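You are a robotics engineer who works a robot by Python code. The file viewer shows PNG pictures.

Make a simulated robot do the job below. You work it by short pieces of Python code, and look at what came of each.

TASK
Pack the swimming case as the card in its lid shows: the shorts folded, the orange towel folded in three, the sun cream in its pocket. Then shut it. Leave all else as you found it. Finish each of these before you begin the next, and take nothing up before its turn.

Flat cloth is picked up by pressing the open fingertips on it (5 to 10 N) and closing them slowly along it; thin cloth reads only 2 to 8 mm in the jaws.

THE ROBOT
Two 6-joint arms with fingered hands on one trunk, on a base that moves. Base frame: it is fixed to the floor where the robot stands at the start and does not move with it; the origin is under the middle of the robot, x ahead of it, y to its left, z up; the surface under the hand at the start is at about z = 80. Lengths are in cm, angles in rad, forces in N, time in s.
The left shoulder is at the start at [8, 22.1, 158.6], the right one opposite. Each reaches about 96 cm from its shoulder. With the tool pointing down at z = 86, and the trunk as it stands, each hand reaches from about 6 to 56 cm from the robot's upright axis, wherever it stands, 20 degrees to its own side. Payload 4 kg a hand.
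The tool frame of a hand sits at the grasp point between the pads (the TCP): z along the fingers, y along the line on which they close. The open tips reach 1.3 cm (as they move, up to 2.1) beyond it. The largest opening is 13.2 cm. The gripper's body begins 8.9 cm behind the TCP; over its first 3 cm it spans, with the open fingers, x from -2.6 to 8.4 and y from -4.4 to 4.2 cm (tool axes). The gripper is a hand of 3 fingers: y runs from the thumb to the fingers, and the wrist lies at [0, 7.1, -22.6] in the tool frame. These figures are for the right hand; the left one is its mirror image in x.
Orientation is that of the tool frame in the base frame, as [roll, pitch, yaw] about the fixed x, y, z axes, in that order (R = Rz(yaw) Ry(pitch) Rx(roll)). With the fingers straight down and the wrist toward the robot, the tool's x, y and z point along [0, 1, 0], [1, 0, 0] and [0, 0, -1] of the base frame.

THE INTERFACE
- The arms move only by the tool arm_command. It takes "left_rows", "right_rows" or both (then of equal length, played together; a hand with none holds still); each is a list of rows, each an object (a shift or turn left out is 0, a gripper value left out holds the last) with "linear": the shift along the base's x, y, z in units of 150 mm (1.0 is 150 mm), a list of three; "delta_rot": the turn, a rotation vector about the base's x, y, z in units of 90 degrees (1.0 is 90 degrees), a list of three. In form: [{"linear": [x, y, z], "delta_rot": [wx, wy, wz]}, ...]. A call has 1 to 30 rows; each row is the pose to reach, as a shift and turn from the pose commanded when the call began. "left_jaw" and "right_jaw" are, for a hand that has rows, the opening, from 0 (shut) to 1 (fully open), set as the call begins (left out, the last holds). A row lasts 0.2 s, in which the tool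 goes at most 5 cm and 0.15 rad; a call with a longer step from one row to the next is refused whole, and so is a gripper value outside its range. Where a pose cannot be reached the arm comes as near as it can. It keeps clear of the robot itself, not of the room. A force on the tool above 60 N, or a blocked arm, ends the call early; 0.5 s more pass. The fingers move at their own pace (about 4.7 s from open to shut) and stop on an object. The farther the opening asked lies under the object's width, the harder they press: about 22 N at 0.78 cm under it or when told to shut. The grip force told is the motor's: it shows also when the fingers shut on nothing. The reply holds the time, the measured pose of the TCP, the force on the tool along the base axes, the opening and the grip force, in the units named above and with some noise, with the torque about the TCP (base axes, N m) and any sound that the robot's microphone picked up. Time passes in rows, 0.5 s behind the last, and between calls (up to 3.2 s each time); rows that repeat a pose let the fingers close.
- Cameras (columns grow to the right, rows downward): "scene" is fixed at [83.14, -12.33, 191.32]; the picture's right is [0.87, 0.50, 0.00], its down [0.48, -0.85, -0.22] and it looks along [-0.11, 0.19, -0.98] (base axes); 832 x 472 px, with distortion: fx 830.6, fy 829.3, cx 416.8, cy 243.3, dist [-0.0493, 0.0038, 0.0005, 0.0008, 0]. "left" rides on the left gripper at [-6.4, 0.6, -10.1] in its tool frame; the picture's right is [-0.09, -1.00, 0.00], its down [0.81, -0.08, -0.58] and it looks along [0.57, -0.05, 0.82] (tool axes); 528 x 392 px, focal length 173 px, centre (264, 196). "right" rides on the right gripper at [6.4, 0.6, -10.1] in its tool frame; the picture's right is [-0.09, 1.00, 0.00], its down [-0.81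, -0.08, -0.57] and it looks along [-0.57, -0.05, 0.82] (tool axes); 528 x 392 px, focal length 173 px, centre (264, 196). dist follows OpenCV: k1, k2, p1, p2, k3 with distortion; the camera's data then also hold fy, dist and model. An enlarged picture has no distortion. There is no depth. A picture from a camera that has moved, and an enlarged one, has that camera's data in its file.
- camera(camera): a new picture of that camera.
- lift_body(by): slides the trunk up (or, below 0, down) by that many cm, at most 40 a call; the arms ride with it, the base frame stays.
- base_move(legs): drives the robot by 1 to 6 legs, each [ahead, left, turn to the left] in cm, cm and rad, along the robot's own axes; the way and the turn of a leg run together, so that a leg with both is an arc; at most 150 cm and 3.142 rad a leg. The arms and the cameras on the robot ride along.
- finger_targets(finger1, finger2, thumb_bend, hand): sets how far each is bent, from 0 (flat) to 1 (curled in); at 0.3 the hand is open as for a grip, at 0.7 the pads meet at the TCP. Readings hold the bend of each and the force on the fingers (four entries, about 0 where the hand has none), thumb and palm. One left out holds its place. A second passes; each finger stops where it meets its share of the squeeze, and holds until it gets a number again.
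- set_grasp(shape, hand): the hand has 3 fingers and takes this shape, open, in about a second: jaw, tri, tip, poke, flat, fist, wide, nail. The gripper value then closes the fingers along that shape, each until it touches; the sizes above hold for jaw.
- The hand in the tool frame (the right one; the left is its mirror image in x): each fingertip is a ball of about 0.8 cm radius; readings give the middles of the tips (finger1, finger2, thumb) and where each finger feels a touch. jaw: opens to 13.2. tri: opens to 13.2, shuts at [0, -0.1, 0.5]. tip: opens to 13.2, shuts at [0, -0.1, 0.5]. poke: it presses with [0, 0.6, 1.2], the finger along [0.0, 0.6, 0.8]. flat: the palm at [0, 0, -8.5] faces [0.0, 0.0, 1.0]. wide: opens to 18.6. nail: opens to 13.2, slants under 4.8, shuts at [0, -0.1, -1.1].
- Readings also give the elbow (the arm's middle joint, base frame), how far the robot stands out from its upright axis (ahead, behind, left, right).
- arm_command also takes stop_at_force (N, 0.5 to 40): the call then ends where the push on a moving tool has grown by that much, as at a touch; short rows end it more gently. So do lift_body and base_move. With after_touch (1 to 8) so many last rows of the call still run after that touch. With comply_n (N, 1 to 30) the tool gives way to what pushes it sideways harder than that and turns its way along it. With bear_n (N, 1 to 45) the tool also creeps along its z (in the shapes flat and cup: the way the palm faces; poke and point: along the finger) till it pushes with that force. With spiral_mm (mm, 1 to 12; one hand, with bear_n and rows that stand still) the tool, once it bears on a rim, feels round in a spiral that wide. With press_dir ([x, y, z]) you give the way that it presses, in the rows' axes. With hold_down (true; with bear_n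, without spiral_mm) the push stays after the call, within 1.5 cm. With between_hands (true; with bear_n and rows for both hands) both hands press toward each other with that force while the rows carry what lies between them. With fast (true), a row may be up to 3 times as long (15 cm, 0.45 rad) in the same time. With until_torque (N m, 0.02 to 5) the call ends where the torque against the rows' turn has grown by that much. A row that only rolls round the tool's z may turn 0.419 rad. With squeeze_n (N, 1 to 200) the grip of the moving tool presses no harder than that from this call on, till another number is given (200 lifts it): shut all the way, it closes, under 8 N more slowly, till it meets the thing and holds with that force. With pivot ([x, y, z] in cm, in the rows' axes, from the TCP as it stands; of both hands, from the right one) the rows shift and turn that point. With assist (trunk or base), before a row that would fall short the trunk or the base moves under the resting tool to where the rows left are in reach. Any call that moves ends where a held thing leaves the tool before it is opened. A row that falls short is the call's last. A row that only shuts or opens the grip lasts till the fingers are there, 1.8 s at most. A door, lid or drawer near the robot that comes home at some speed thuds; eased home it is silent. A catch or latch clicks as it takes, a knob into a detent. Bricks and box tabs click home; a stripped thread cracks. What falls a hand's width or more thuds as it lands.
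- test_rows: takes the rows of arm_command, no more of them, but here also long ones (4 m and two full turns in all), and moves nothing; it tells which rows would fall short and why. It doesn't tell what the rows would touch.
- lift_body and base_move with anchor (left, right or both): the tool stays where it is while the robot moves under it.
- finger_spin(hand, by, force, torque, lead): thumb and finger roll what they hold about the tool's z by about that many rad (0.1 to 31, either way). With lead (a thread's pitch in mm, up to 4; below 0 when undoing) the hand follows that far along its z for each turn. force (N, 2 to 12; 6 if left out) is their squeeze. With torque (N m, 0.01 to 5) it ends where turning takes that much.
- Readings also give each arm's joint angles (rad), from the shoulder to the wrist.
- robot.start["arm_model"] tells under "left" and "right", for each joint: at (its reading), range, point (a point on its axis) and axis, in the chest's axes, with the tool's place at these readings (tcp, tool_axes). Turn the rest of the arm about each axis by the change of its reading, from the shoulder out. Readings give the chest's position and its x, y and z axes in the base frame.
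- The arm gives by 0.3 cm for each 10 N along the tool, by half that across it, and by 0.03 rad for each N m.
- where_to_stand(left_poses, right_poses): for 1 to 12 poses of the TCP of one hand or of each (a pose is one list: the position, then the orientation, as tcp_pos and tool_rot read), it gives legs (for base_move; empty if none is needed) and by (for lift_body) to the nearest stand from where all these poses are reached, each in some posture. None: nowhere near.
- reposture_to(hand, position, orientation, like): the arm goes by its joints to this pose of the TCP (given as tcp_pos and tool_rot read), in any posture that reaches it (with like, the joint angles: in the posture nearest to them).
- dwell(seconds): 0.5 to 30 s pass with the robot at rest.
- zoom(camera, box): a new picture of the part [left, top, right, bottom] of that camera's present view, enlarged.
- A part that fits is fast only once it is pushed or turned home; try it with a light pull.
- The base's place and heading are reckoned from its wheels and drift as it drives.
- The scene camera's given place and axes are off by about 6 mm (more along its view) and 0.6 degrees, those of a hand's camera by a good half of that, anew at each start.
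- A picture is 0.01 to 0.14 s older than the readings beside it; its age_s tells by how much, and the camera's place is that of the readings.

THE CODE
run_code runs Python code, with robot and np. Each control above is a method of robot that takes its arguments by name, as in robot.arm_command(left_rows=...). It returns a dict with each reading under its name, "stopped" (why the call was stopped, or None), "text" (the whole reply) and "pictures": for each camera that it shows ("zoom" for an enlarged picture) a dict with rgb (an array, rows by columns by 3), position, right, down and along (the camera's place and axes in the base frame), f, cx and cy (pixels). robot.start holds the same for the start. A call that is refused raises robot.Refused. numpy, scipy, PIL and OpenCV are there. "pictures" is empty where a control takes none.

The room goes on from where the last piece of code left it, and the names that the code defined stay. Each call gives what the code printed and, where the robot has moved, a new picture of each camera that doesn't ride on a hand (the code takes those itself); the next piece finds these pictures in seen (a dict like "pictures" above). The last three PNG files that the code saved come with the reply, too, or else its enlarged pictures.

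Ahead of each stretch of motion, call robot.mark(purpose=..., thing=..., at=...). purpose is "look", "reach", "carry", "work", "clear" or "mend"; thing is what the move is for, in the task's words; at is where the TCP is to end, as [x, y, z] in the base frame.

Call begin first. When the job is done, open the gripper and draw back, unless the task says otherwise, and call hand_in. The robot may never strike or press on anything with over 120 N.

Request:
begin()

```text
The code runs in /workdir/runs/start0.
clock: 0.0
left_tcp_pos: [72.85, 22.11, 105.5]
left_tool_rot: [2.643, 0.0, 1.573]
left_ft_force: [0.0, 0.0, 0.0]
left_wrist_torque: [0.0, 0.0, 0.0]
left_gripper_width: 13.19
left_gripper_force: 0.2
left_shape: jaw
left_bend: [0.3, 0.3, 0.3]
left_finger forces: [0.1, 0.0, 0.0, 0.0, 0.1, 0.1]
left_fingertips: [[-1.19, 7.47, 0.52], [1.19, 7.39, 0.52], [-0.02, -7.5, 0.48]]
left_joint angles: [0.0, 0.641, 0.0, 0.99, 0.0, -1.826, 0.0]
left_elbow: [33.4, 22.1, 130.7]
right_tcp_pos: [60.92, -30.51, 98.6]
right_tool_rot: [-3.142, 0.0, 1.571]
right_ft_force: [0.0, 0.0, 0.0]
right_wrist_torque: [0.0, 0.0, 0.0]
right_gripper_width: 13.19
right_gripper_force: 0.0
right_shape: jaw
right_bend: [0.3, 0.3, 0.3]
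right_finger forces: [0.1, 0.0, 0.1, 0.0, 0.1, 0.1]
right_fingertips: [[1.19, 7.43, 0.57], [-1.22, 7.35, 0.52], [0.04, -7.51, 0.4]]
right_joint angles: [0.14, 0.726, 0.0, 0.609, -0.099, -2.025, -0.152]
right_elbow: [35.5, -26.0, 133.1]
trunk travel left (down, up): [-83.8, 0.2]
robot x, y, heading: [-0.09, 0.16, 0.001]
stands out: [81.0, 29.0, 29.0, 35.0]
chest position: [0.58, -0.04, 158.55]
chest axes: [[1.0, 0.0, -0.0037], [0.0, 1.0, 0.0002], [0.0037, -0.0002, 1.0]]
at 0 s; pictures: scene
```

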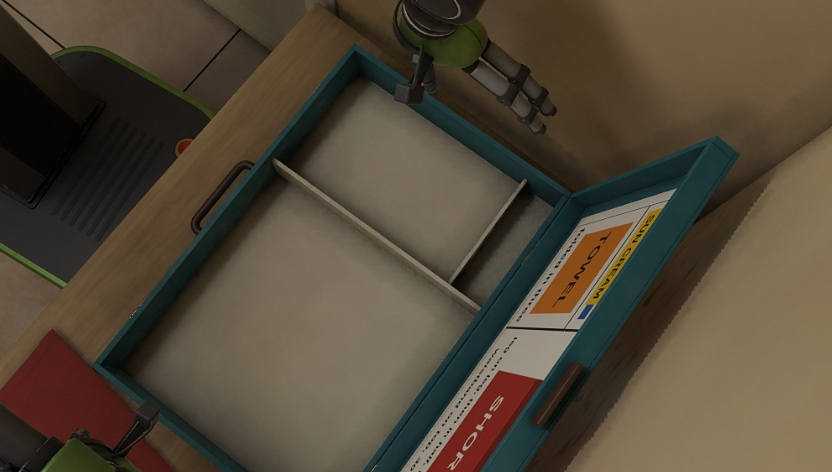

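```python
from PIL import Image
import json
def save(p,name,scale=1):
    im=Image.fromarray(np.asarray(p['rgb']).astype('uint8'))
    if scale!=1: im=im.resize((int(im.width*scale),int(im.height*scale)),Image.LANCZOS)
    im.save(name)
def meta(p): return {k:v for k,v in p.items() if k!='rgb'}
print({k:v for k,v in robot.start.items() if k not in('pictures',)})
L=robot.camera(camera='left')['pictures']['left'];R=robot.camera(camera='right')['pictures']['right']
S=robot.camera(camera='scene')['pictures']['scene']
print(meta(L));print(meta(R));print(meta(S))
save(S,'s.png',2);save(L,'l.png',2);save(R,'r.png',2)
```

```text
{'stopped': None, 'text': 'clock: 0.0\nleft_tcp_pos: [72.85, 22.11, 105.5]\nleft_tool_rot: [2.643, 0.0, 1.573]\nleft_ft_force: [0.0, 0.0, 0.0]\nleft_wrist_torque: [0.0, 0.0, 0.0]\nleft_gripper_width: 13.19\nleft_gripper_force: 0.2\nleft_shape: jaw\nleft_bend: [0.3, 0.3, 0.3]\nleft_finger forces: [0.1, 0.0, 0.0, 0.0, 0.1, 0.1]\nleft_fingertips: [[-1.19, 7.47, 0.52], [1.19, 7.39, 0.52], [-0.02, -7.5, 0.48]]\nleft_joint angles: [0.0, 0.641, 0.0, 0.99, 0.0, -1.826, 0.0]\nleft_elbow: [33.4, 22.1, 130.7]\nright_tcp_pos: [60.92, -30.51, 98.6]\nright_tool_rot: [-3.142, 0.0, 1.571]\nright_ft_force: [0.0, 0.0, 0.0]\nright_wrist_torque: [0.0, 0.0, 0.0]\nright_gripper_width: 13.19\nright_gripper_force: 0.0\nright_shape: jaw\nright_bend: [0.3, 0.3, 0.3]\nright_finger forces: [0.1, 0.0, 0.1, 0.0, 0.1, 0.1]\nright_fingertips: [[1.19, 7.43, 0.57], [-1.22, 7.35, 0.52], [0.04, -7.51, 0.4]]\nright_joint angles: [0.14, 0.726, 0.0, 0.609, -0.099, -2.025, -0.152]\nright_elbow: [35.5, -26.0, 133.1]\ntrunk travel left (down, up): [-83.8, 0.2]\nrobot x, y, heading: [-0.09, 0.16, 0.001]\nstands out: [81.0, 29.0, 29.0, 35.0]\nchest position: [0.58, -0.04, 158.55]\nchest axes: [[1.0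, 0.0, -0.0037], [0.0, 1.0, 0.0002], [0.0037, -0.0002, 1.0]]', 'clock': 0.0, 'left_tcp_pos': [72.85, 22.11, 105.5], 'left_tool_rot': [2.643, 0.0, 1.573], 'left_ft_force': [0.0, 0.0, 0.0], 'left_wrist_torque': [0.0, 0.0, 0.0], 'left_gripper_width': 13.19, 'left_gripper_force': 0.2, 'left_shape': 'jaw', 'left_bend': [0.3, 0.3, 0.3], 'left_finger forces': [0.1, 0.0, 0.0, 0.0, 0.1, 0.1], 'left_fingertips': [[-1.19, 7.47, 0.52], [1.19, 7.39, 0.52], [-0.02, -7.5, 0.48]], 'left_joint angles': [0.0, 0.641, 0.0, 0.99, 0.0, -1.826, 0.0], 'left_elbow': [33.4, 22.1, 130.7], 'right_tcp_pos': [60.92, -30.51, 98.6], 'right_tool_rot': [-3.142, 0.0, 1.571], 'right_ft_force': [0.0, 0.0, 0.0], 'right_wrist_torque': [0.0, 0.0, 0.0], 'right_gripper_width': 13.19, 'right_gripper_force': 0.0, 'right_shape': 'jaw', 'right_bend': [0.3, 0.3, 0.3], 'right_finger forces': [0.1, 0.0, 0.1, 0.0, 0.1, 0.1], 'right_fingertips': [[1.19, 7.43, 0.57], [-1.22, 7.35, 0.52], [0.04, -7.51, 0.4]], 'right_joint angles': [0.14, 0.726, 0.0, 0.609, -0.099, -2.025, -0.152], 'right_elbow': [35.5, -26.0, 133.1], 'trunk travel left (down, up)': [-83.8, 0.2], 'robot x, y, heading': [-0.09, 0.16, 0.001], 'stands out': [81.0, 29.0, 29.0, 35.0], 'chest position': [0.58, -0.04, 158.55], 'chest axes': [[1.0, 0.0, -0.0037], [0.0, 1.0, 0.0002], [0.0037, -0.0002, 1.0]], 'arm_model': {'left': {'at': [0.0007, 0.63966, 0.0, 0.9896, 0.0, -1.82492, 0.00035], 'range': [[-1.8675, 1.8675], [-1.15192, 2.16421], [0.0, 0.0], [0.03491, 2.56563], [-2.86234, 2.86234], [-2.00713, 2.00713], [-3.00197, 3.00197]], 'point': [[7.38, 22.12, 10.4], [7.42, 22.12, 0.04], [14.17, 22.13, -8.96], [32.95, 22.14, -27.69], [44.11, 22.14, -30.8], [67.32, 22.16, -29.35], [65.98, 22.16, -36.22]], 'axis': [[-0.0037, 0.0002, 1.0], [0.0008, -1.0, 0.0003], [0.0, 0.0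, 0.0], [0.0008, -1.0, 0.0003], [-0.9981, -0.0008, -0.0621], [0.0008, -1.0, 0.0003], [0.1907, 0.0005, 0.9816]], 'slides': [False, False, False, False, False, False, False], 'tcp': [72.07, 22.16, -52.51], 'tool_axes': [[-0.0011, 1.0, -0.0002], [0.8746, 0.0011, 0.4849], [0.4849, 0.0003, -0.8746]]}, 'right': {'at': [0.1405, 0.72676, 0.0, 0.60982, -0.09931, -2.02458, -0.15202], 'range': [[-1.8675, 1.8675], [-1.15192, 2.16421], [0.0, 0.0], [0.03491, 2.56563], [-2.86234, 2.86234], [-2.00713, 2.00713], [-3.00197, 3.00197]], 'point': [[7.38, -22.04, 10.41], [7.42, -22.04, 0.05], [14.85, -23.09, -8.33], [34.99, -25.93, -25.35], [44.68, -27.3, -31.55], [67.1, -30.47, -36.86], [62.64, -30.47, -42.25]], 'axis': [[0.0037, -0.0002, -1.0], [-0.14, -0.9902, -0.0003], [0.0, 0.0, 0.0], [-0.14, -0.9902, -0.0003], [0.964, -0.1362, -0.2284], [-0.1169, -0.9885, 0.0963], [-0.6374, 0.0003, -0.7706]], 'slides': [False, False, False, False, False, False, False], 'tcp': [60.19, -30.46, -59.47], 'tool_axes': [[0.0001, 1.0, 0.0003], [1.0, -0.0001, 0.007], [0.007, 0.0003, -1.0]]}}}
{'position': array([ 68.58,  15.67, 114.72]), 'right': array([-0.8737, -0.0936, -0.4773]), 'down': array([-0.3437,  0.8133,  0.4695]), 'along': array([ 0.3442,  0.5743, -0.7428]), 'f': 173.3, 'cx': 264.0, 'cy': 196.0, 'age_s': 0.044}
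{'position': array([ 61.59, -24.06, 108.76]), 'right': array([ 9.958e-01, -9.210e-02,  4.000e-04]), 'down': array([-0.0757, -0.8156,  0.5737]), 'along': array([-0.0525, -0.5713, -0.819 ]), 'f': 173.3, 'cx': 264.0, 'cy': 196.0, 'age_s': 0.042}
{'position': array([ 83.14, -12.33, 191.32]), 'right': array([0.8682, 0.4962, 0.    ]), 'down': array([ 0.4839, -0.8466, -0.2216]), 'along': array([-0.1099,  0.1924, -0.9751]), 'f': 830.6, 'cx': 416.8, 'cy': 243.3, 'fy': 829.3, 'dist': array([-0.0493,  0.0038,  0.0005,  0.0008,  0.    ]), 'model': 'radial', 'age_s': 0.053}
at 0 s; pictures: s.png, l.png, r.png
```

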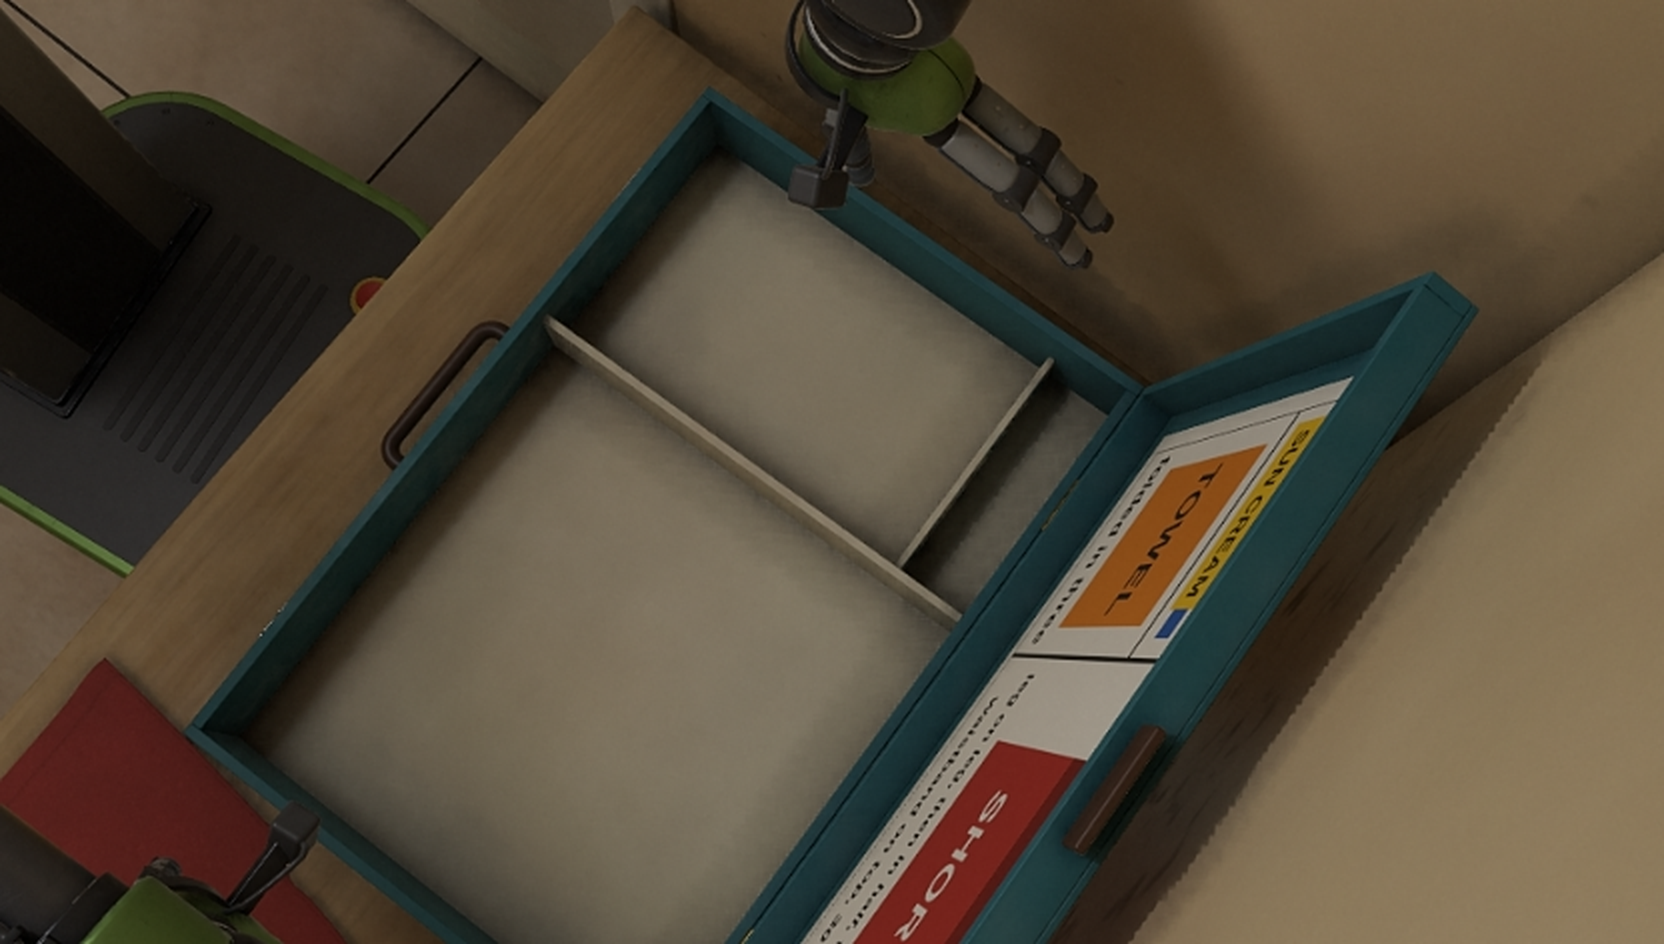

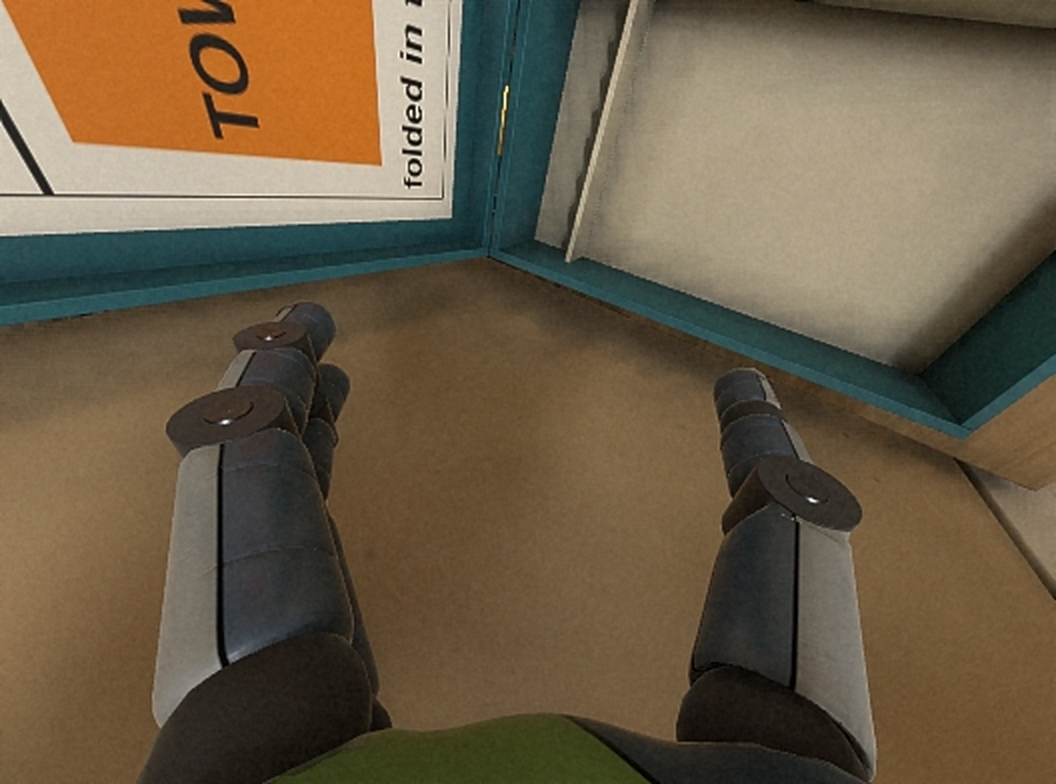

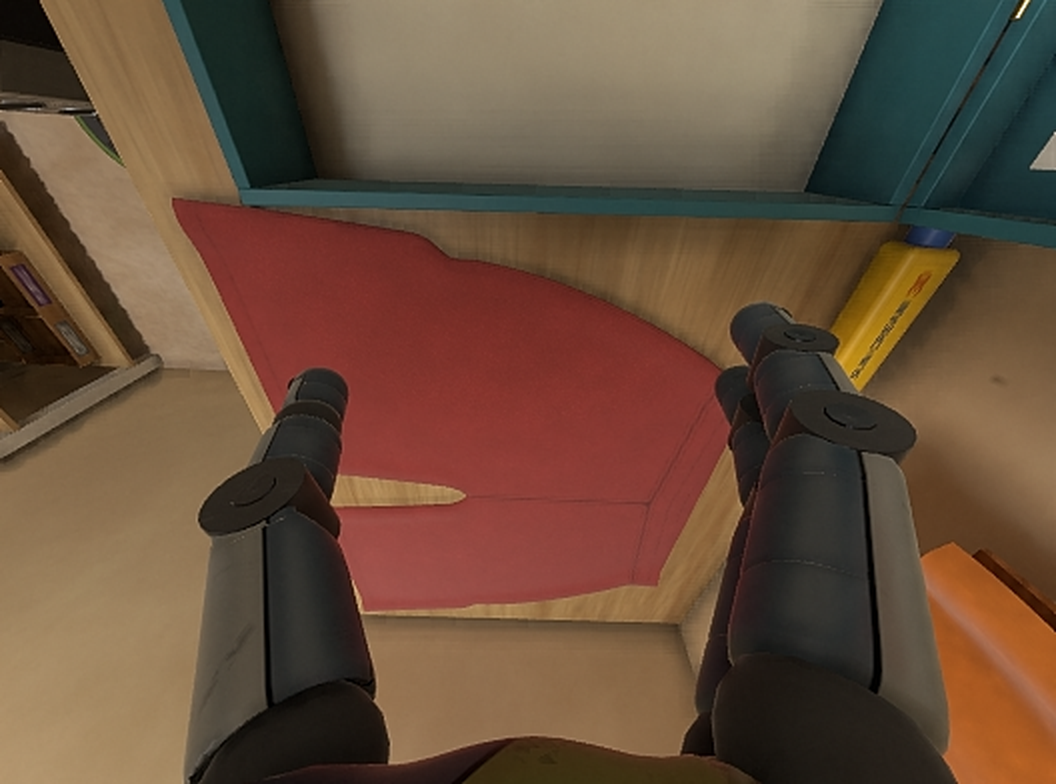

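```python
import cv2
from scipy.spatial.transform import Rotation as Rot
def ray(p,u,v):
    if 'dist' in p and p.get('dist') is not None:
        K=np.array([[p['f'],0,p['cx']],[0,p.get('fy',p['f']),p['cy']],[0,0,1]])
        xy=cv2.undistortPoints(np.array([[[u,v]]],float),K,np.array(p['dist']))[0,0]
    else:
        xy=[(u-p['cx'])/p['f'],(v-p['cy'])/p.get('fy',p['f'])]
    d=np.array(p['right'])*xy[0]+np.array(p['down'])*xy[1]+np.array(p['along'])
    return np.array(p['position'],float),d/np.linalg.norm(d)
def hit(p,u,v,z):
    o,d=ray(p,u,v);return o+d*(z-o[2])/d[2]
def proj(p,P):
    P=np.asarray(P,float);q=P-np.array(p['position'])
    z=q@np.array(p['along']);x=q@np.array(p['right'])/z;y=q@np.array(p['down'])/z
    if 'dist' in p and p.get('dist') is not None:
        k1,k2,p1,p2,k3=p['dist'];r2=x*x+y*y;f=1+k1*r2+k2*r2*r2+k3*r2**3
        x,y=x*f+2*p1*x*y+p2*(r2+2*x*x),y*f+p1*(r2+2*y*y)+2*p2*x*y
    u=x*p['f']+p['cx'];v=y*p.get('fy',p['f'])+p['cy']
    u=np.where(z>0,u,-1e4);v=np.where(z>0,v,-1e4)
    return np.stack([u,v],-1)
def tri(*obs):
    A=np.zeros((3,3));b=np.zeros(3);rs=[]
    for p,u,v in obs:
        o,d=ray(p,u,v);M=np.eye(3)-np.outer(d,d);A+=M;b+=M@o;rs.append((o,M))
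    X=np.linalg.solve(A,b);return X,[round(float(np.linalg.norm(M@(X-o))),2) for o,M in rs]
def ortho(p,z,x0,x1,y0,y1,s=10,grid=5,gain=1.0):
    # up = +x, left=+y
    xs=np.arange(x1,x0,-1/s);ys=np.arange(y1,y0,-1/s)
    Y,X=np.meshgrid(ys,xs);P=np.stack([X,Y,np.full_like(X,z)],-1)
    uv=proj(p,P).astype('float32')
    im=cv2.remap(np.asarray(p['rgb']).astype('uint8'),uv[...,0],uv[...,1],cv2.INTER_CUBIC)
    im=np.clip(im*gain,0,255).astype('uint8').copy()
    if grid:
        ov=im.copy()
        for x in np.arange(np.ceil(x0/grid)*grid,x1,grid):
            r=int(round((x1-x)*s));cv2.line(ov,(0,r),(im.shape[1],r),(255,255,255),1);cv2.putText(im,str(int(x)),(2,r-2),0,0.45,(0,255,255),1);cv2.putText(ov,str(int(x)),(2,r-2),0,0.45,(0,255,255),1)
        for y in np.arange(np.ceil(y0/grid)*grid,y1,grid):
            c=int(round((y1-y)*s));cv2.line(ov,(c,0),(c,im.shape[0]),(255,255,255),1);cv2.putText(im,str(int(y)),(c+2,12),0,0.45,(0,255,255),1);cv2.putText(ov,str(int(y)),(c+2,12),0,0.45,(0,255,255),1)
        im=cv2.addWeighted(im,0.75,ov,0.25,0)
    return im
def sv(im,name): Image.fromarray(im).save(name)
Z=robot.zoom(camera='scene',box=[360,260,640,472])['pictures']['zoom']
print(meta(Z),Z['rgb'].shape)
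im=Image.fromarray(np.clip(Z['rgb']*1.6,0,255).astype('uint8')).rotate(120,expand=True,resample=Image.BICUBIC);im.save('z.png')
sv(ortho(R,80,20,130,-110,0,s=9),'ro.png')
sv(ortho(S,80,20,130,-50,50,s=9,gain=1.5),'so.png')
```

```text
{'position': array([ 83.14, -12.33, 191.32]), 'right': array([0.8682, 0.4962, 0.    ]), 'down': array([ 0.4839, -0.8466, -0.2216]), 'along': array([-0.1099,  0.1924, -0.9751]), 'f': 1840.6, 'cx': 230.3, 'cy': -37.2, 'age_s': 0.053} (474, 832, 3)
at 0 s; pictures: z.png, ro.png, so.png
```

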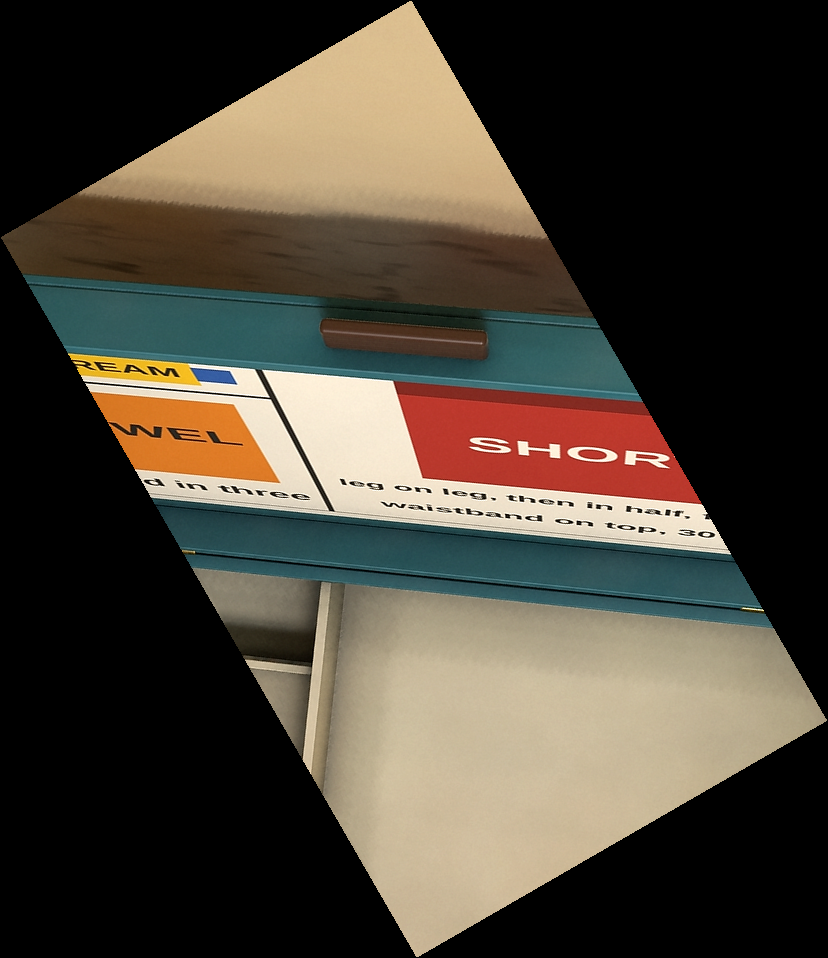

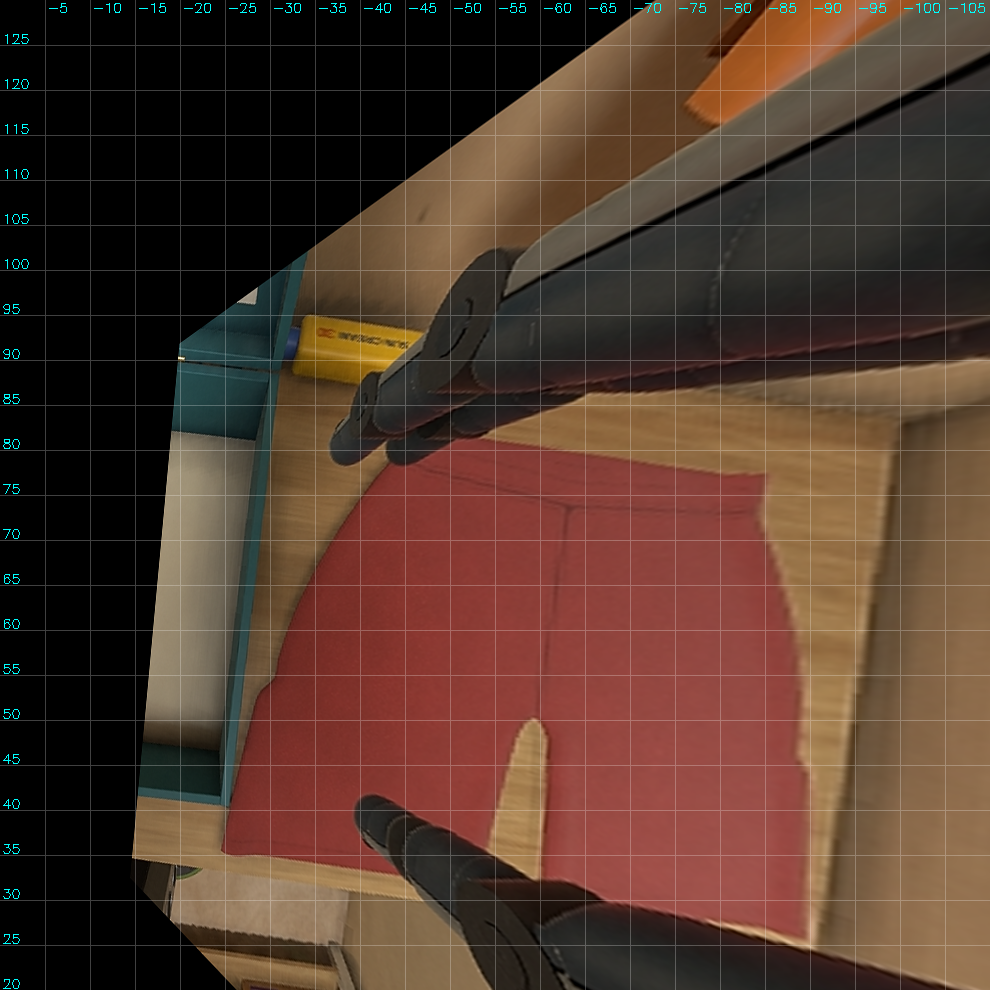

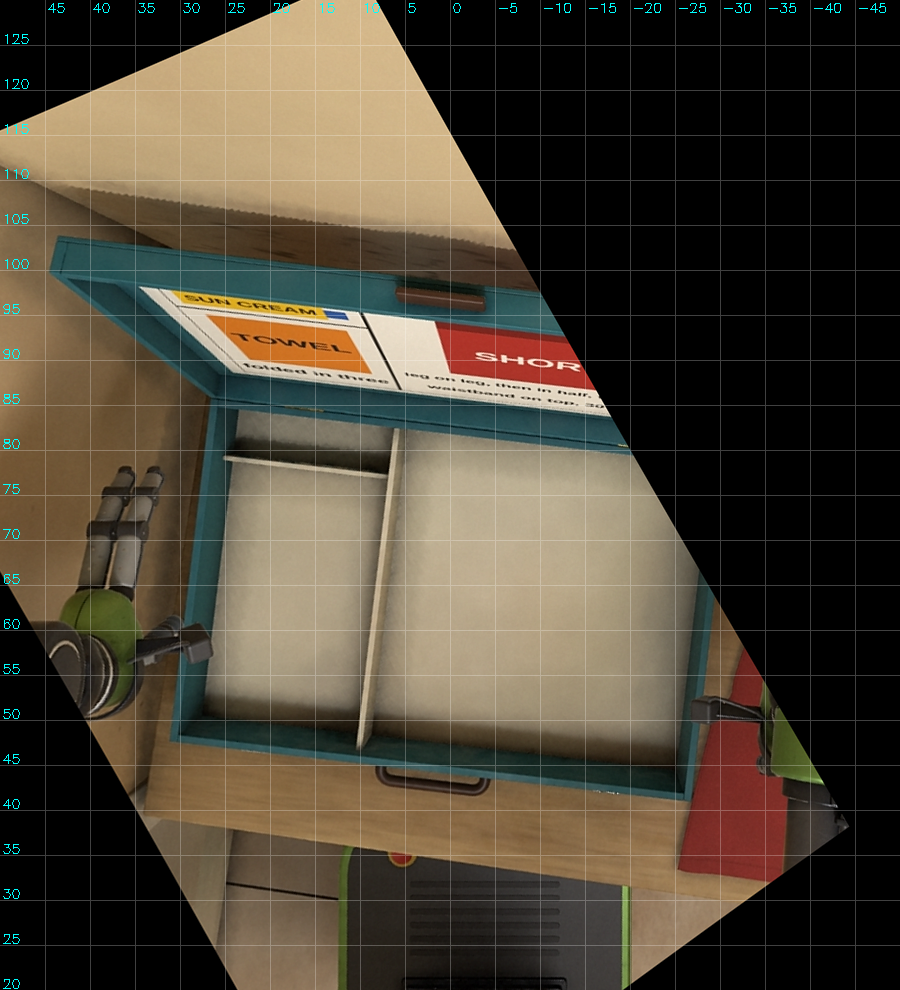

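```python
print('shorts corner',tri((S,52.5,329.5),(R,86.7,99.7)))
print('case front right top',tri((S,93,365.5),(R,121,103)))
print('case front left top',tri((S,354.5,43.5),(L,483,219)))
print('case hinge left',tri((S,573,193),(L,245,128)))
print('divider top',tri((S,525,180),(L,285,130)))
Z1=robot.zoom(camera='right',box=[370,230,528,392])['pictures']['zoom'];save(Z1,'z1.png',1.5)
Z2=robot.zoom(camera='right',box=[380,0,528,210])['pictures']['zoom'];save(Z2,'z2.png',1.5)
Z3=robot.zoom(camera='right',box=[0,0,200,260])['pictures']['zoom'];save(Z3,'z3.png',1.5)
```

```text
shorts corner (array([ 32.19027682, -25.23136657,  76.4636571 ]), [0.51, 0.51])
case front right top (array([ 42.50241116, -25.75311963,  83.13541624]), [0.4, 0.4])
case front left top (array([48.88197775, 29.63942962, 83.34380271]), [0.17, 0.17])
case hinge left (array([85.72074886, 23.6286241 , 88.65984357]), [0.05, 0.05])
divider top (array([79.43779451, 23.09781522, 85.89970312]), [0.02, 0.02])
at 0 s; pictures: z1.png, z2.png, z3.png
```

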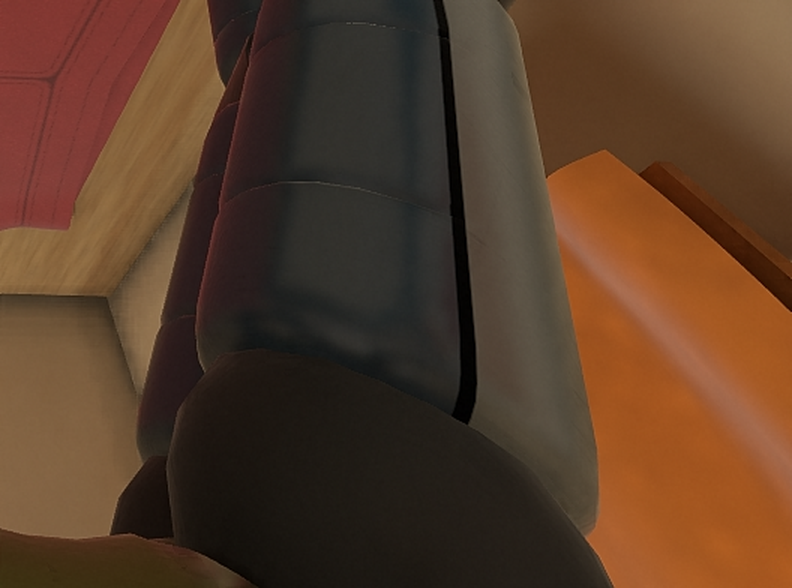

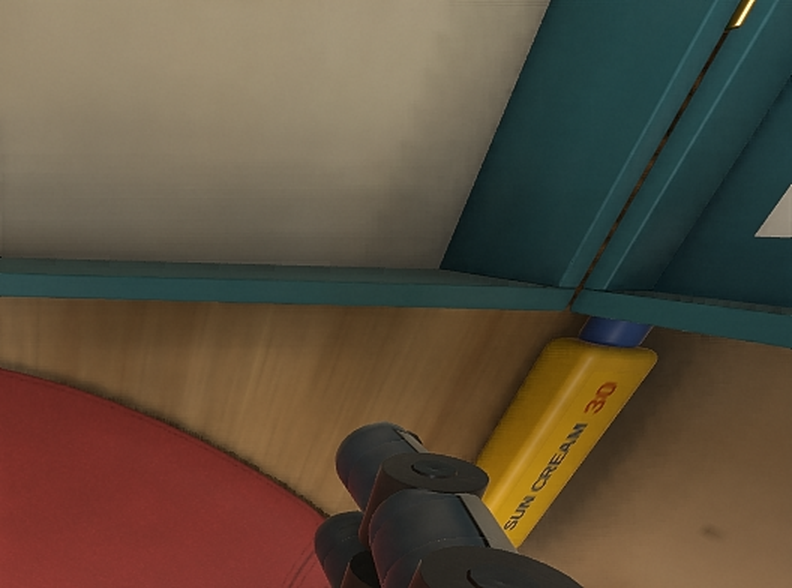

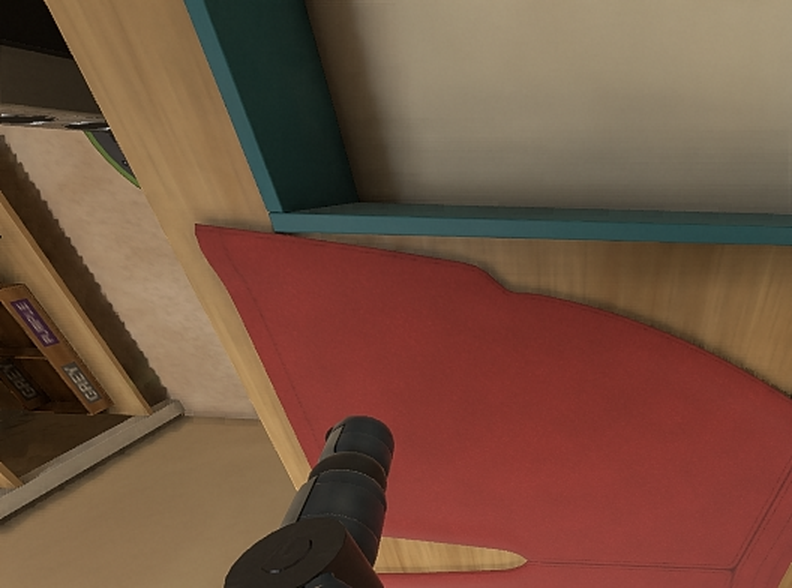

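```python
from scipy.optimize import least_squares
AM=robot.start['arm_model']
ST=dict(robot.start)
def rpy2R(r): return Rot.from_euler('xyz',r).as_matrix()
def R2rpy(Rm): return Rot.from_matrix(Rm).as_euler('xyz')
def fk_chest(h,q,full=False):
    m=AM[h];Rm=np.eye(3);t=np.zeros(3);pts=[]
    for i in range(7):
        a=np.array(m['axis'][i]);p=np.array(m['point'][i])
        pts.append(Rm@p+t)
        if np.linalg.norm(a)<.5: continue
        Ri=Rot.from_rotvec(a/np.linalg.norm(a)*(q[i]-m['at'][i])).as_matrix()
        t=Rm@(p-Ri@p)+t;Rm=Rm@Ri
    P=Rm@np.array(m['tcp'])+t;T=Rm@np.array(m['tool_axes']).T
    return (P,T,pts) if full else (P,T)
def chest(st=None):
    st=st or ST
    return np.array(st['chest position']),np.array(st['chest axes']).T
def fk(h,q,ch=None,full=False):
    c,C=ch or chest();P,T,pts=fk_chest(h,q,True)
    return (c+C@P,C@T,[c+C@p for p in pts]) if full else (c+C@P,C@T)
IDX=[0,1,3,4,5,6]
def ik(h,P,T,q0=None,ch=None):
    q0=np.array(q0 if q0 is not None else ST[h+'_joint angles'],float)
    rg=np.array(AM[h]['range'])[IDX]
    def f(x):
        q=np.zeros(7);q[IDX]=x;p,t=fk(h,q,ch)
        return np.r_[p-P,20*Rot.from_matrix(t@T.T).as_rotvec()]
    s=least_squares(f,np.clip(q0[IDX],rg[:,0]+1e-3,rg[:,1]-1e-3),bounds=(rg[:,0],rg[:,1]),xtol=1e-5,ftol=1e-6)
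    q=np.zeros(7);q[IDX]=s.x;return q,float(np.linalg.norm(s.fun))
for h in('left','right'):
    p,t=fk(h,ST[h+'_joint angles']);print(p,R2rpy(t))
# case corners at several heights
for z in(83,85,87,89):
    fl=hit(S,354.5,43.5,z);fr=hit(S,93,365.5,z);bl=hit(S,572,193,z)
    print(z,fl.round(1),fr.round(1),bl.round(1),np.linalg.norm(fl-fr).round(1),np.linalg.norm(fl-bl).round(1),np.degrees(np.arctan2(*(bl-fl)[[1,0]])).round(1),np.degrees(np.arctan2(*(fl-fr)[[1,0]])).round(1))
    a=hit(R,121,103,z);b=hit(R,451,110,z);print('  R',a.round(1),b.round(1),np.linalg.norm(a-b).round(1))
    a=hit(L,483,219,z);b=hit(L,245,128,z);print('  L',a.round(1),b.round(1),np.linalg.norm(a-b).round(1))
```

```text
[ 72.51134989  22.08221752 105.87475052] [2.63839844e+00 9.94067845e-05 1.57085723e+00]
[ 60.47297465 -30.44313245  98.79256932] [ 3.14023031e+00 -1.05547252e-03  1.57106638e+00]
83 [48.8 30.  83. ] [ 42.3 -26.2  83. ] [85.7 25.6 83. ] 56.5 37.2 -6.7 83.5
  R [ 42.5 -25.4  83. ] [ 86.3 -30.3  83. ] 44.1
  L [48.7 29.6 83. ] [89.4 25.3 83. ] 41.0
85 [49.4 29.2 85. ] [ 43.1 -25.9  85. ] [85.7 24.9 85. ] 55.4 36.5 -6.7 83.5
  R [ 44.  -25.3  85. ] [ 84.4 -29.8  85. ] 40.6
  L [49.9 28.7 85. ] [88.1 24.7 85. ] 38.4
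87 [50.  28.4 87. ] [ 43.8 -25.6  87. ] [85.7 24.2 87. ] 54.4 35.8 -6.7 83.5
  R [ 45.5 -25.2  87. ] [ 82.5 -29.3  87. ] 37.2
  L [51.2 27.8 87. ] [86.8 24.1 87. ] 35.8
89 [50.7 27.6 89. ] [ 44.6 -25.4  89. ] [85.6 23.5 89. ] 53.4 35.2 -6.7 83.5
  R [ 47.  -25.1  89. ] [ 80.6 -28.8  89. ] 33.8
  L [52.4 27.  89. ] [85.5 23.5 89. ] 33.2
at 0 s; pictures: none, as the robot has not moved
```

```python
from scipy.spatial.transform import Slerp
from scipy.interpolate import PchipInterpolator, CubicSpline
TH=np.radians(-6.7)
RW=Rot.from_euler('z',TH).as_matrix()
def W(u,v,z): return RW@np.array([u,v,z],float)      # room -> base
def U(P): return RW.T@np.asarray(P,float)            # base -> room
R0=rpy2R([np.pi,0,np.pi/2])
def ori(yaw=0,pitch=0,roll=0,room=True):
    # fingers down, y ahead; yaw about z first, then lean: pitch>0 tips point ahead, roll>0 tips point left
    M=Rot.from_euler('x',roll,degrees=True).as_matrix()@Rot.from_euler('y',-pitch,degrees=True).as_matrix()@Rot.from_euler('z',yaw,degrees=True).as_matrix()@R0
    return RW@M if room else M
def upd(r,show=True):
    for k,v in r.items():
        if k not in('pictures','text'): ST[k]=v
    if show:
        s='t=%.1f stopped=%s'%(ST['clock'],r.get('stopped'))
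        for h in('left','right'):
            s+='\n %s uvz=%s F=%s w=%.2f gf=%.1f q=%s'%(h,U(ST[h+'_tcp_pos']).round(2),ST[h+'_ft_force'],ST[h+'_gripper_width'],ST[h+'_gripper_force'],np.round(ST[h+'_joint angles'],2))
        known=set(robot.start.keys())
        ex=[l for l in r['text'].split('\n') if l.split(':')[0] not in known]
        print(s,*ex,sep='\n ')
    return r
def pose(h): return np.array(ST[h+'_tcp_pos'],float),rpy2R(ST[h+'_tool_rot'])
def dense(start,wps,N=200,ts=None):
    Ps=np.array([start[0]]+[w[0] for w in wps],float);Rs=[start[1]]
    for w in wps: Rs.append(Rs[-1] if w[1] is None else w[1])
    Rs=Rot.from_matrix(np.array(Rs))
    if ts is None:
        d=np.maximum(np.linalg.norm(np.diff(Ps,axis=0),axis=1)/5,(Rs[1:]*Rs[:-1].inv()).magnitude()/.15)+1e-3
        ts=np.r_[0,np.cumsum(d)]/d.sum()
    s=np.linspace(0,1,N)
    return PchipInterpolator(ts,Ps)(s),Slerp(ts,Rs)(np.clip(s,0,ts[-1]))
def plan(left=None,right=None,step=4.0,rstep=0.12,ts=None,ease=True,nmin=1):
    D={h:dense(pose(h),w,ts=ts) for h,w in(('left',left),('right',right)) if w}
    c=np.zeros(199)
    for h,(P,Rr) in D.items():
        c=np.maximum(c,np.maximum(np.linalg.norm(np.diff(P,axis=0),axis=1)/step,(Rr[1:]*Rr[:-1].inv()).magnitude()/rstep))
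    c=np.r_[0,np.cumsum(c+1e-6)];tot=c[-1]
    n=max(nmin,int(np.ceil(tot+(1 if ease and tot>2 else 0))))
    w=np.ones(n)
    if ease and n>=3: w[0]=w[-1]=.5
    f=np.cumsum(w)/w.sum()*tot
    x=np.interp(f,c,np.arange(200))
    out={}
    for h,(P,Rr) in D.items():
        Pi=np.stack([np.interp(x,np.arange(200),P[:,k]) for k in range(3)],1);Ri=Slerp(np.arange(200),Rr)(np.clip(x,0,199))
        out[h]=(Pi,Ri)
    return out
def torows(pl,base=None):
    kw={}
    for h,(P,Rr) in pl.items():
        p0,r0=(base or {}).get(h) or pose(h)
        kw[h+'_rows']=[{'linear':((P[i]-p0)/15).tolist(),'delta_rot':((Rr[i]*Rot.from_matrix(r0).inv()).as_rotvec()/(np.pi/2)).tolist()} for i in range(len(P))]
    return kw
def check(pl,ch=None,q0=None,verbose=False):
    for h,(P,Rr) in pl.items():
        q=(q0 or {}).get(h);worst=0;qs=[]
        for i in range(len(P)):
            q,e=ik(h,P[i],Rr[i].as_matrix(),q,ch);worst=max(worst,e);qs.append(q)
        qs=np.array(qs);print(h,'n',len(P),'worst',round(worst,2),'qend',q.round(2),'maxdq',np.abs(np.diff(qs,axis=0)).max().round(2) if len(qs)>1 else 0)
        if verbose: print(qs.round(2))
def go(left=None,right=None,step=4.0,rstep=0.12,ts=None,ease=True,nmin=1,hold=0,**kw):
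    rows=torows(plan(left,right,step,rstep,ts,ease,nmin))
    for k in rows: rows[k]+= [rows[k][-1]]*hold
    return upd(robot.arm_command(**rows,**kw))
def cam(c): return robot.camera(camera=c)['pictures'][c]
pl=plan(left=[(np.array([56,16,110]),ori(0,35,0,False))],right=[(np.array([54,-22,112]),ori(0,62,0,False))])
check(pl);print(robot.test_rows(**torows(pl))['text'])
```

```text
left n 11 worst 1.23 qend [-0.15  0.09  0.    1.88  0.01 -2.01  0.15] maxdq 0.13
right n 11 worst 2.31 qend [-0.   -0.21  0.    2.12 -0.   -1.52  0.  ] maxdq 0.36
left hand would fall short: row 7, 8, 9, 10, 11 (row 7: joint 5 at its end (1 is at the shoulder); short by 1.1 cm and 0.0 rad; no clear posture reaches the last pose from here; it does with the base -7.1 cm ahead and 7.1 to the left; it does with the tool turned by [0.157, -0.192, 0.105] rad about the base axes; with assist the robot looks for a place from which the rows are in reach)
right hand would fall short: row 1, 2, 3, 4, 5, 6, 7, 8, 9, 10, 11 (row 1: joint 5 at its end (1 is at the shoulder); short by 0.9 cm and 0.052 rad; another posture of the arm reaches the last pose; with assist the robot looks for a place from which the rows are in reach)
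left fingertips at the last pose, as now bent (base frame): [[62.2, 14.8, 114.0], [62.2, 17.2, 114.0], [49.9, 16.0, 105.5]]
right fingertips at the last pose, as now bent (base frame): [[57.7, -20.8, 118.5], [57.7, -23.2, 118.5], [50.6, -22.0, 105.3]]
at 0 s; pictures: scene
```

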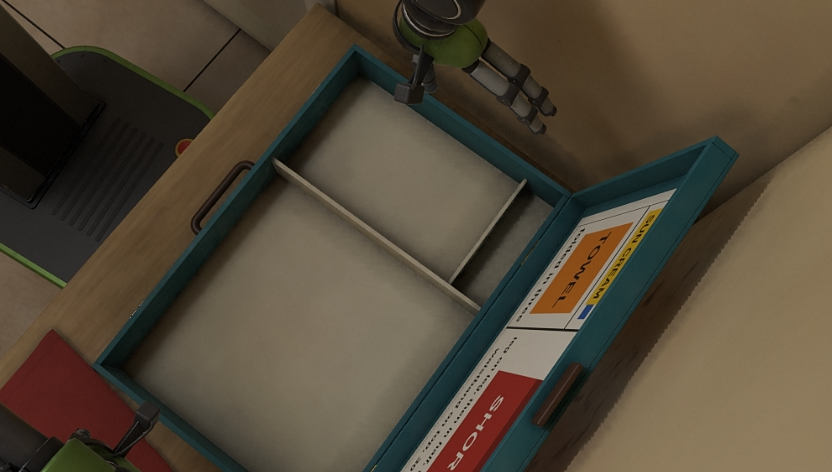

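```python
lw=[(np.array([67,20,106.5]),ori(0,40,0,False)),(np.array([57,16,110]),ori(0,50,0,False))]
rw=[(np.array([61,-28,101.5]),ori(0,28,0,False)),(np.array([54,-22,112]),ori(0,62,0,False))]
pl=plan(left=lw,right=rw,ts=[0,.42,1]);check(pl);t=robot.test_rows(**torows(pl))['text'];print(t)
if 'fall short' not in t:
    robot.mark(purpose='look',thing='card in the lid and the orange towel',at=[54,-22,112])
    go(left=lw,right=rw,ts=[0,.42,1])
    L1=cam('left');R1=cam('right');save(L1,'l.png',2);save(R1,'r.png',2)
```

```text
left n 11 worst 0.0 qend [-0.17 -0.01  0.    1.95 -0.03 -1.77  0.16] maxdq 0.13
right n 11 worst 0.58 qend [-0.   -0.21  0.    2.12 -0.   -1.52  0.  ] maxdq 0.25
right hand would fall short: row 2, 3, 4, 5, 6, 7, 8, 9, 10, 11 (row 2: joint 5 at its end (1 is at the shoulder); short by 0.9 cm and 0.14 rad; another posture of the arm reaches the last pose; with assist the robot looks for a place from which the rows are in reach)
left fingertips at the last pose, as now bent (base frame): [[62.0, 14.8, 115.5], [62.0, 17.2, 115.5], [52.3, 16.0, 104.1]]
right fingertips at the last pose, as now bent (base frame): [[57.7, -20.8, 118.5], [57.7, -23.2, 118.5], [50.6, -22.0, 105.3]]
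at 0 s; pictures: scene
```

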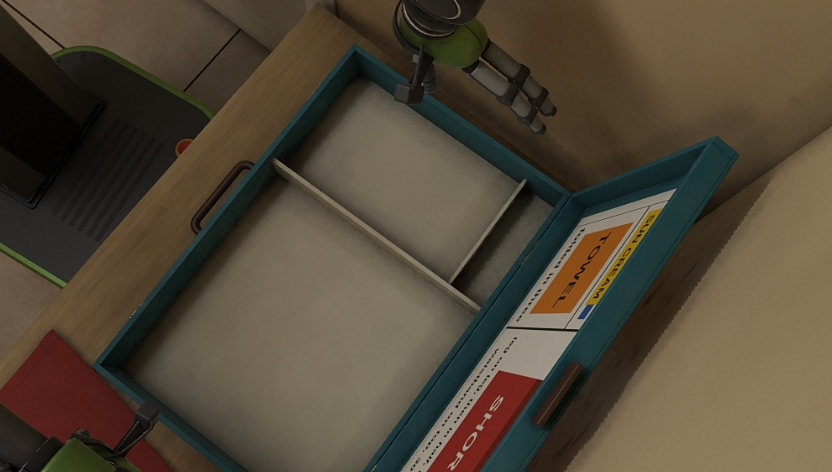

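```python
def jw(h,P,T,qseed=None,n=8):
    q0=np.array(ST[h+'_joint angles']);q1,e=ik(h,P,T,qseed)
    if e>.2: print('ik err',h,e)
    p0,r0=pose(h);pm,rm=fk(h,q0);out=[]
    for s in np.linspace(0,1,n+1)[1:]:
        p,t=fk(h,q0+(q1-q0)*s)
        dr=Rot.from_rotvec(Rot.from_matrix(r0@rm.T).as_rotvec()*(1-s)).as_matrix()
        out.append((p+(p0-pm)*(1-s),dr@t))
    return out
lw=jw('left',np.array([57,16,110]),ori(0,50,0,False));rw=jw('right',np.array([54,-22,112]),ori(0,62,0,False))
print([w[0].round(1) for w in rw])
pl=plan(left=lw,right=rw,ts=np.linspace(0,1,9));check(pl);t=robot.test_rows(**torows(pl))['text'];print(t)
if 'fall short' not in t:
    robot.mark(purpose='look',thing='card in the lid and the orange towel',at=[54,-22,112])
    go(left=lw,right=rw,ts=np.linspace(0,1,9))
    L1=cam('left');R1=cam('right');save(L1,'l.png',2);save(R1,'r.png',2)
```

```text
[array([ 61.7, -29.5,  97.2]), array([ 62. , -28.5,  96.6]), array([ 61.9, -27.4,  96.9]), array([ 61.3, -26.2,  98.2]), array([ 60.2, -25.1, 100.3]), array([ 58.6, -24. , 103.3]), array([ 56.5, -23. , 107.3]), array([ 54., -22., 112.])]
left n 11 worst 0.0 qend [-0.17 -0.01  0.    1.95 -0.03 -1.77  0.16] maxdq 0.11
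right n 11 worst 0.0 qend [-0.   -0.21  0.    2.12 -0.   -1.52  0.  ] maxdq 0.18
every row is in reach
left fingertips at the last pose, as now bent (base frame): [[62.0, 14.8, 115.5], [62.0, 17.2, 115.5], [52.3, 16.0, 104.1]]
right fingertips at the last pose, as now bent (base frame): [[57.7, -20.8, 118.5], [57.7, -23.2, 118.5], [50.6, -22.0, 105.3]]
t=3.8 stopped=None
 left uvz=[ 54.55  22.5  110.12] F=[0.7, 0.0, 0.7] w=13.19 gf=0.0 q=[-0.17 -0.02  0.    1.96 -0.03 -1.78  0.16]
 right uvz=[ 55.91 -15.59 112.13] F=[-0.9, 1.7, 2.3] w=13.19 gf=0.0 q=[ 0.   -0.22  0.    2.13  0.   -1.53 -0.  ]
 left joints allow a turn about the tool's z of: [3.142, -2.793]
 right joints allow a turn about the tool's z of: [2.793, -2.967]
at 4 s; pictures: scene, l.png, r.png
```

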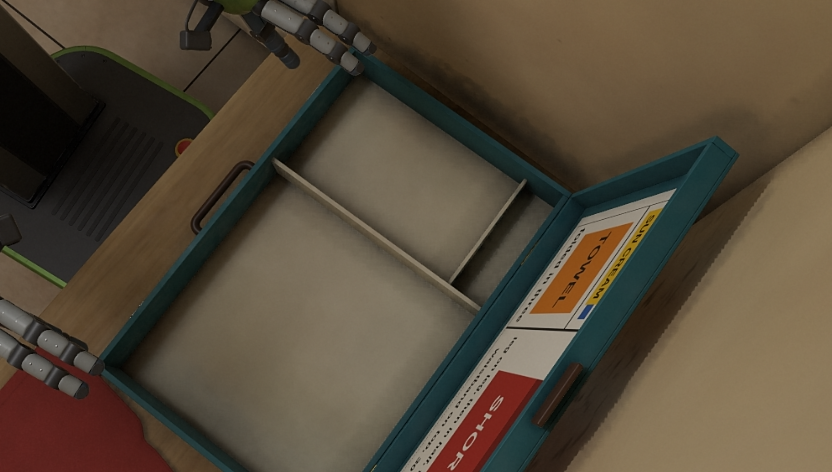

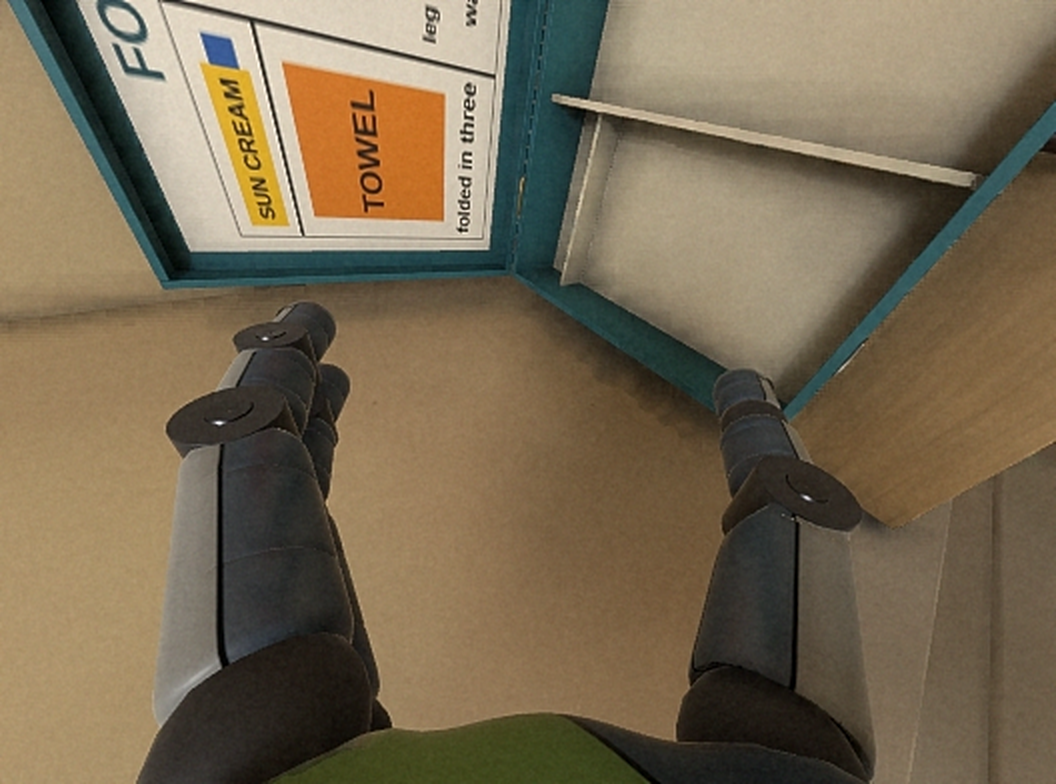

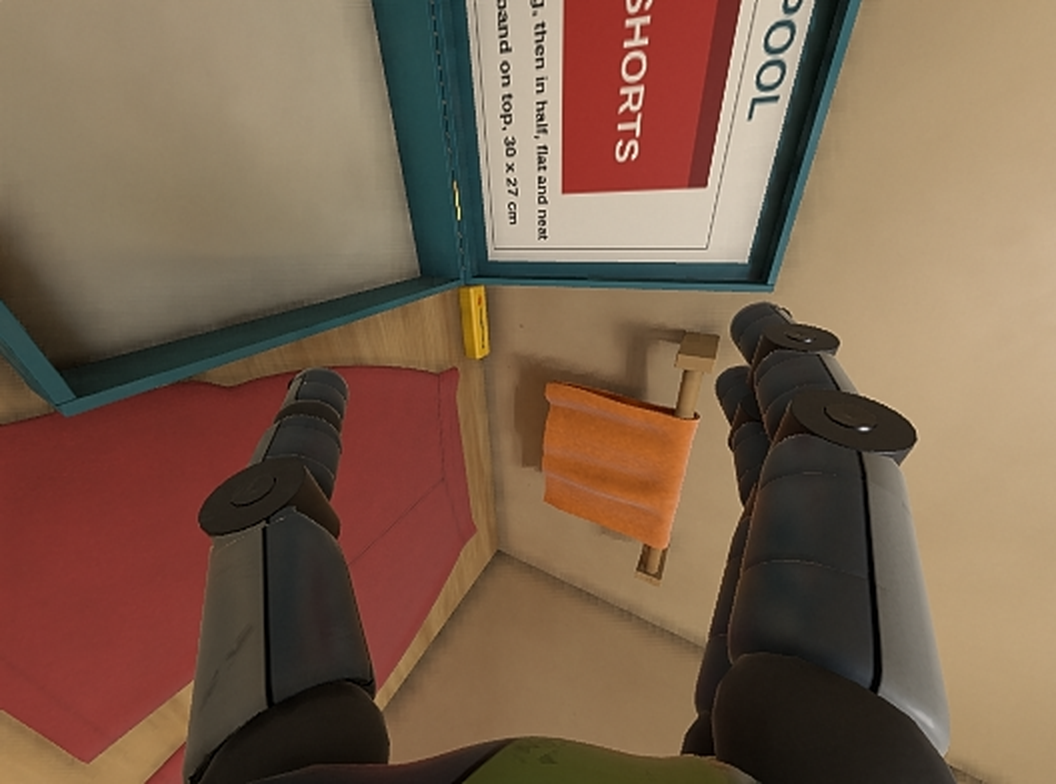

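```python
def zoom(c,box): return robot.zoom(camera=c,box=box)['pictures']['zoom']
Za=zoom('right',[215,130,375,300]);save(Za,'z1.png',2)
Zb=zoom('right',[0,180,260,392]);save(Zb,'z2.png',2)
Zc=zoom('right',[220,0,440,160]);Image.fromarray(Zc['rgb']).rotate(90,expand=True).resize((784,1056),Image.LANCZOS).save('z3.png')
print(meta(Za),Za['rgb'].shape)
```

```text
{'position': array([ 45.1 , -15.59, 117.48]), 'right': array([ 0.467 , -0.0939,  0.8792]), 'down': array([-0.5397, -0.818 ,  0.1992]), 'along': array([ 0.7005, -0.5676, -0.4326]), 'f': 399.6, 'cx': 192.5, 'cy': 152.2, 'age_s': 0.024} (392, 528, 3)
at 4 s; pictures: z1.png, z2.png, z3.png
```

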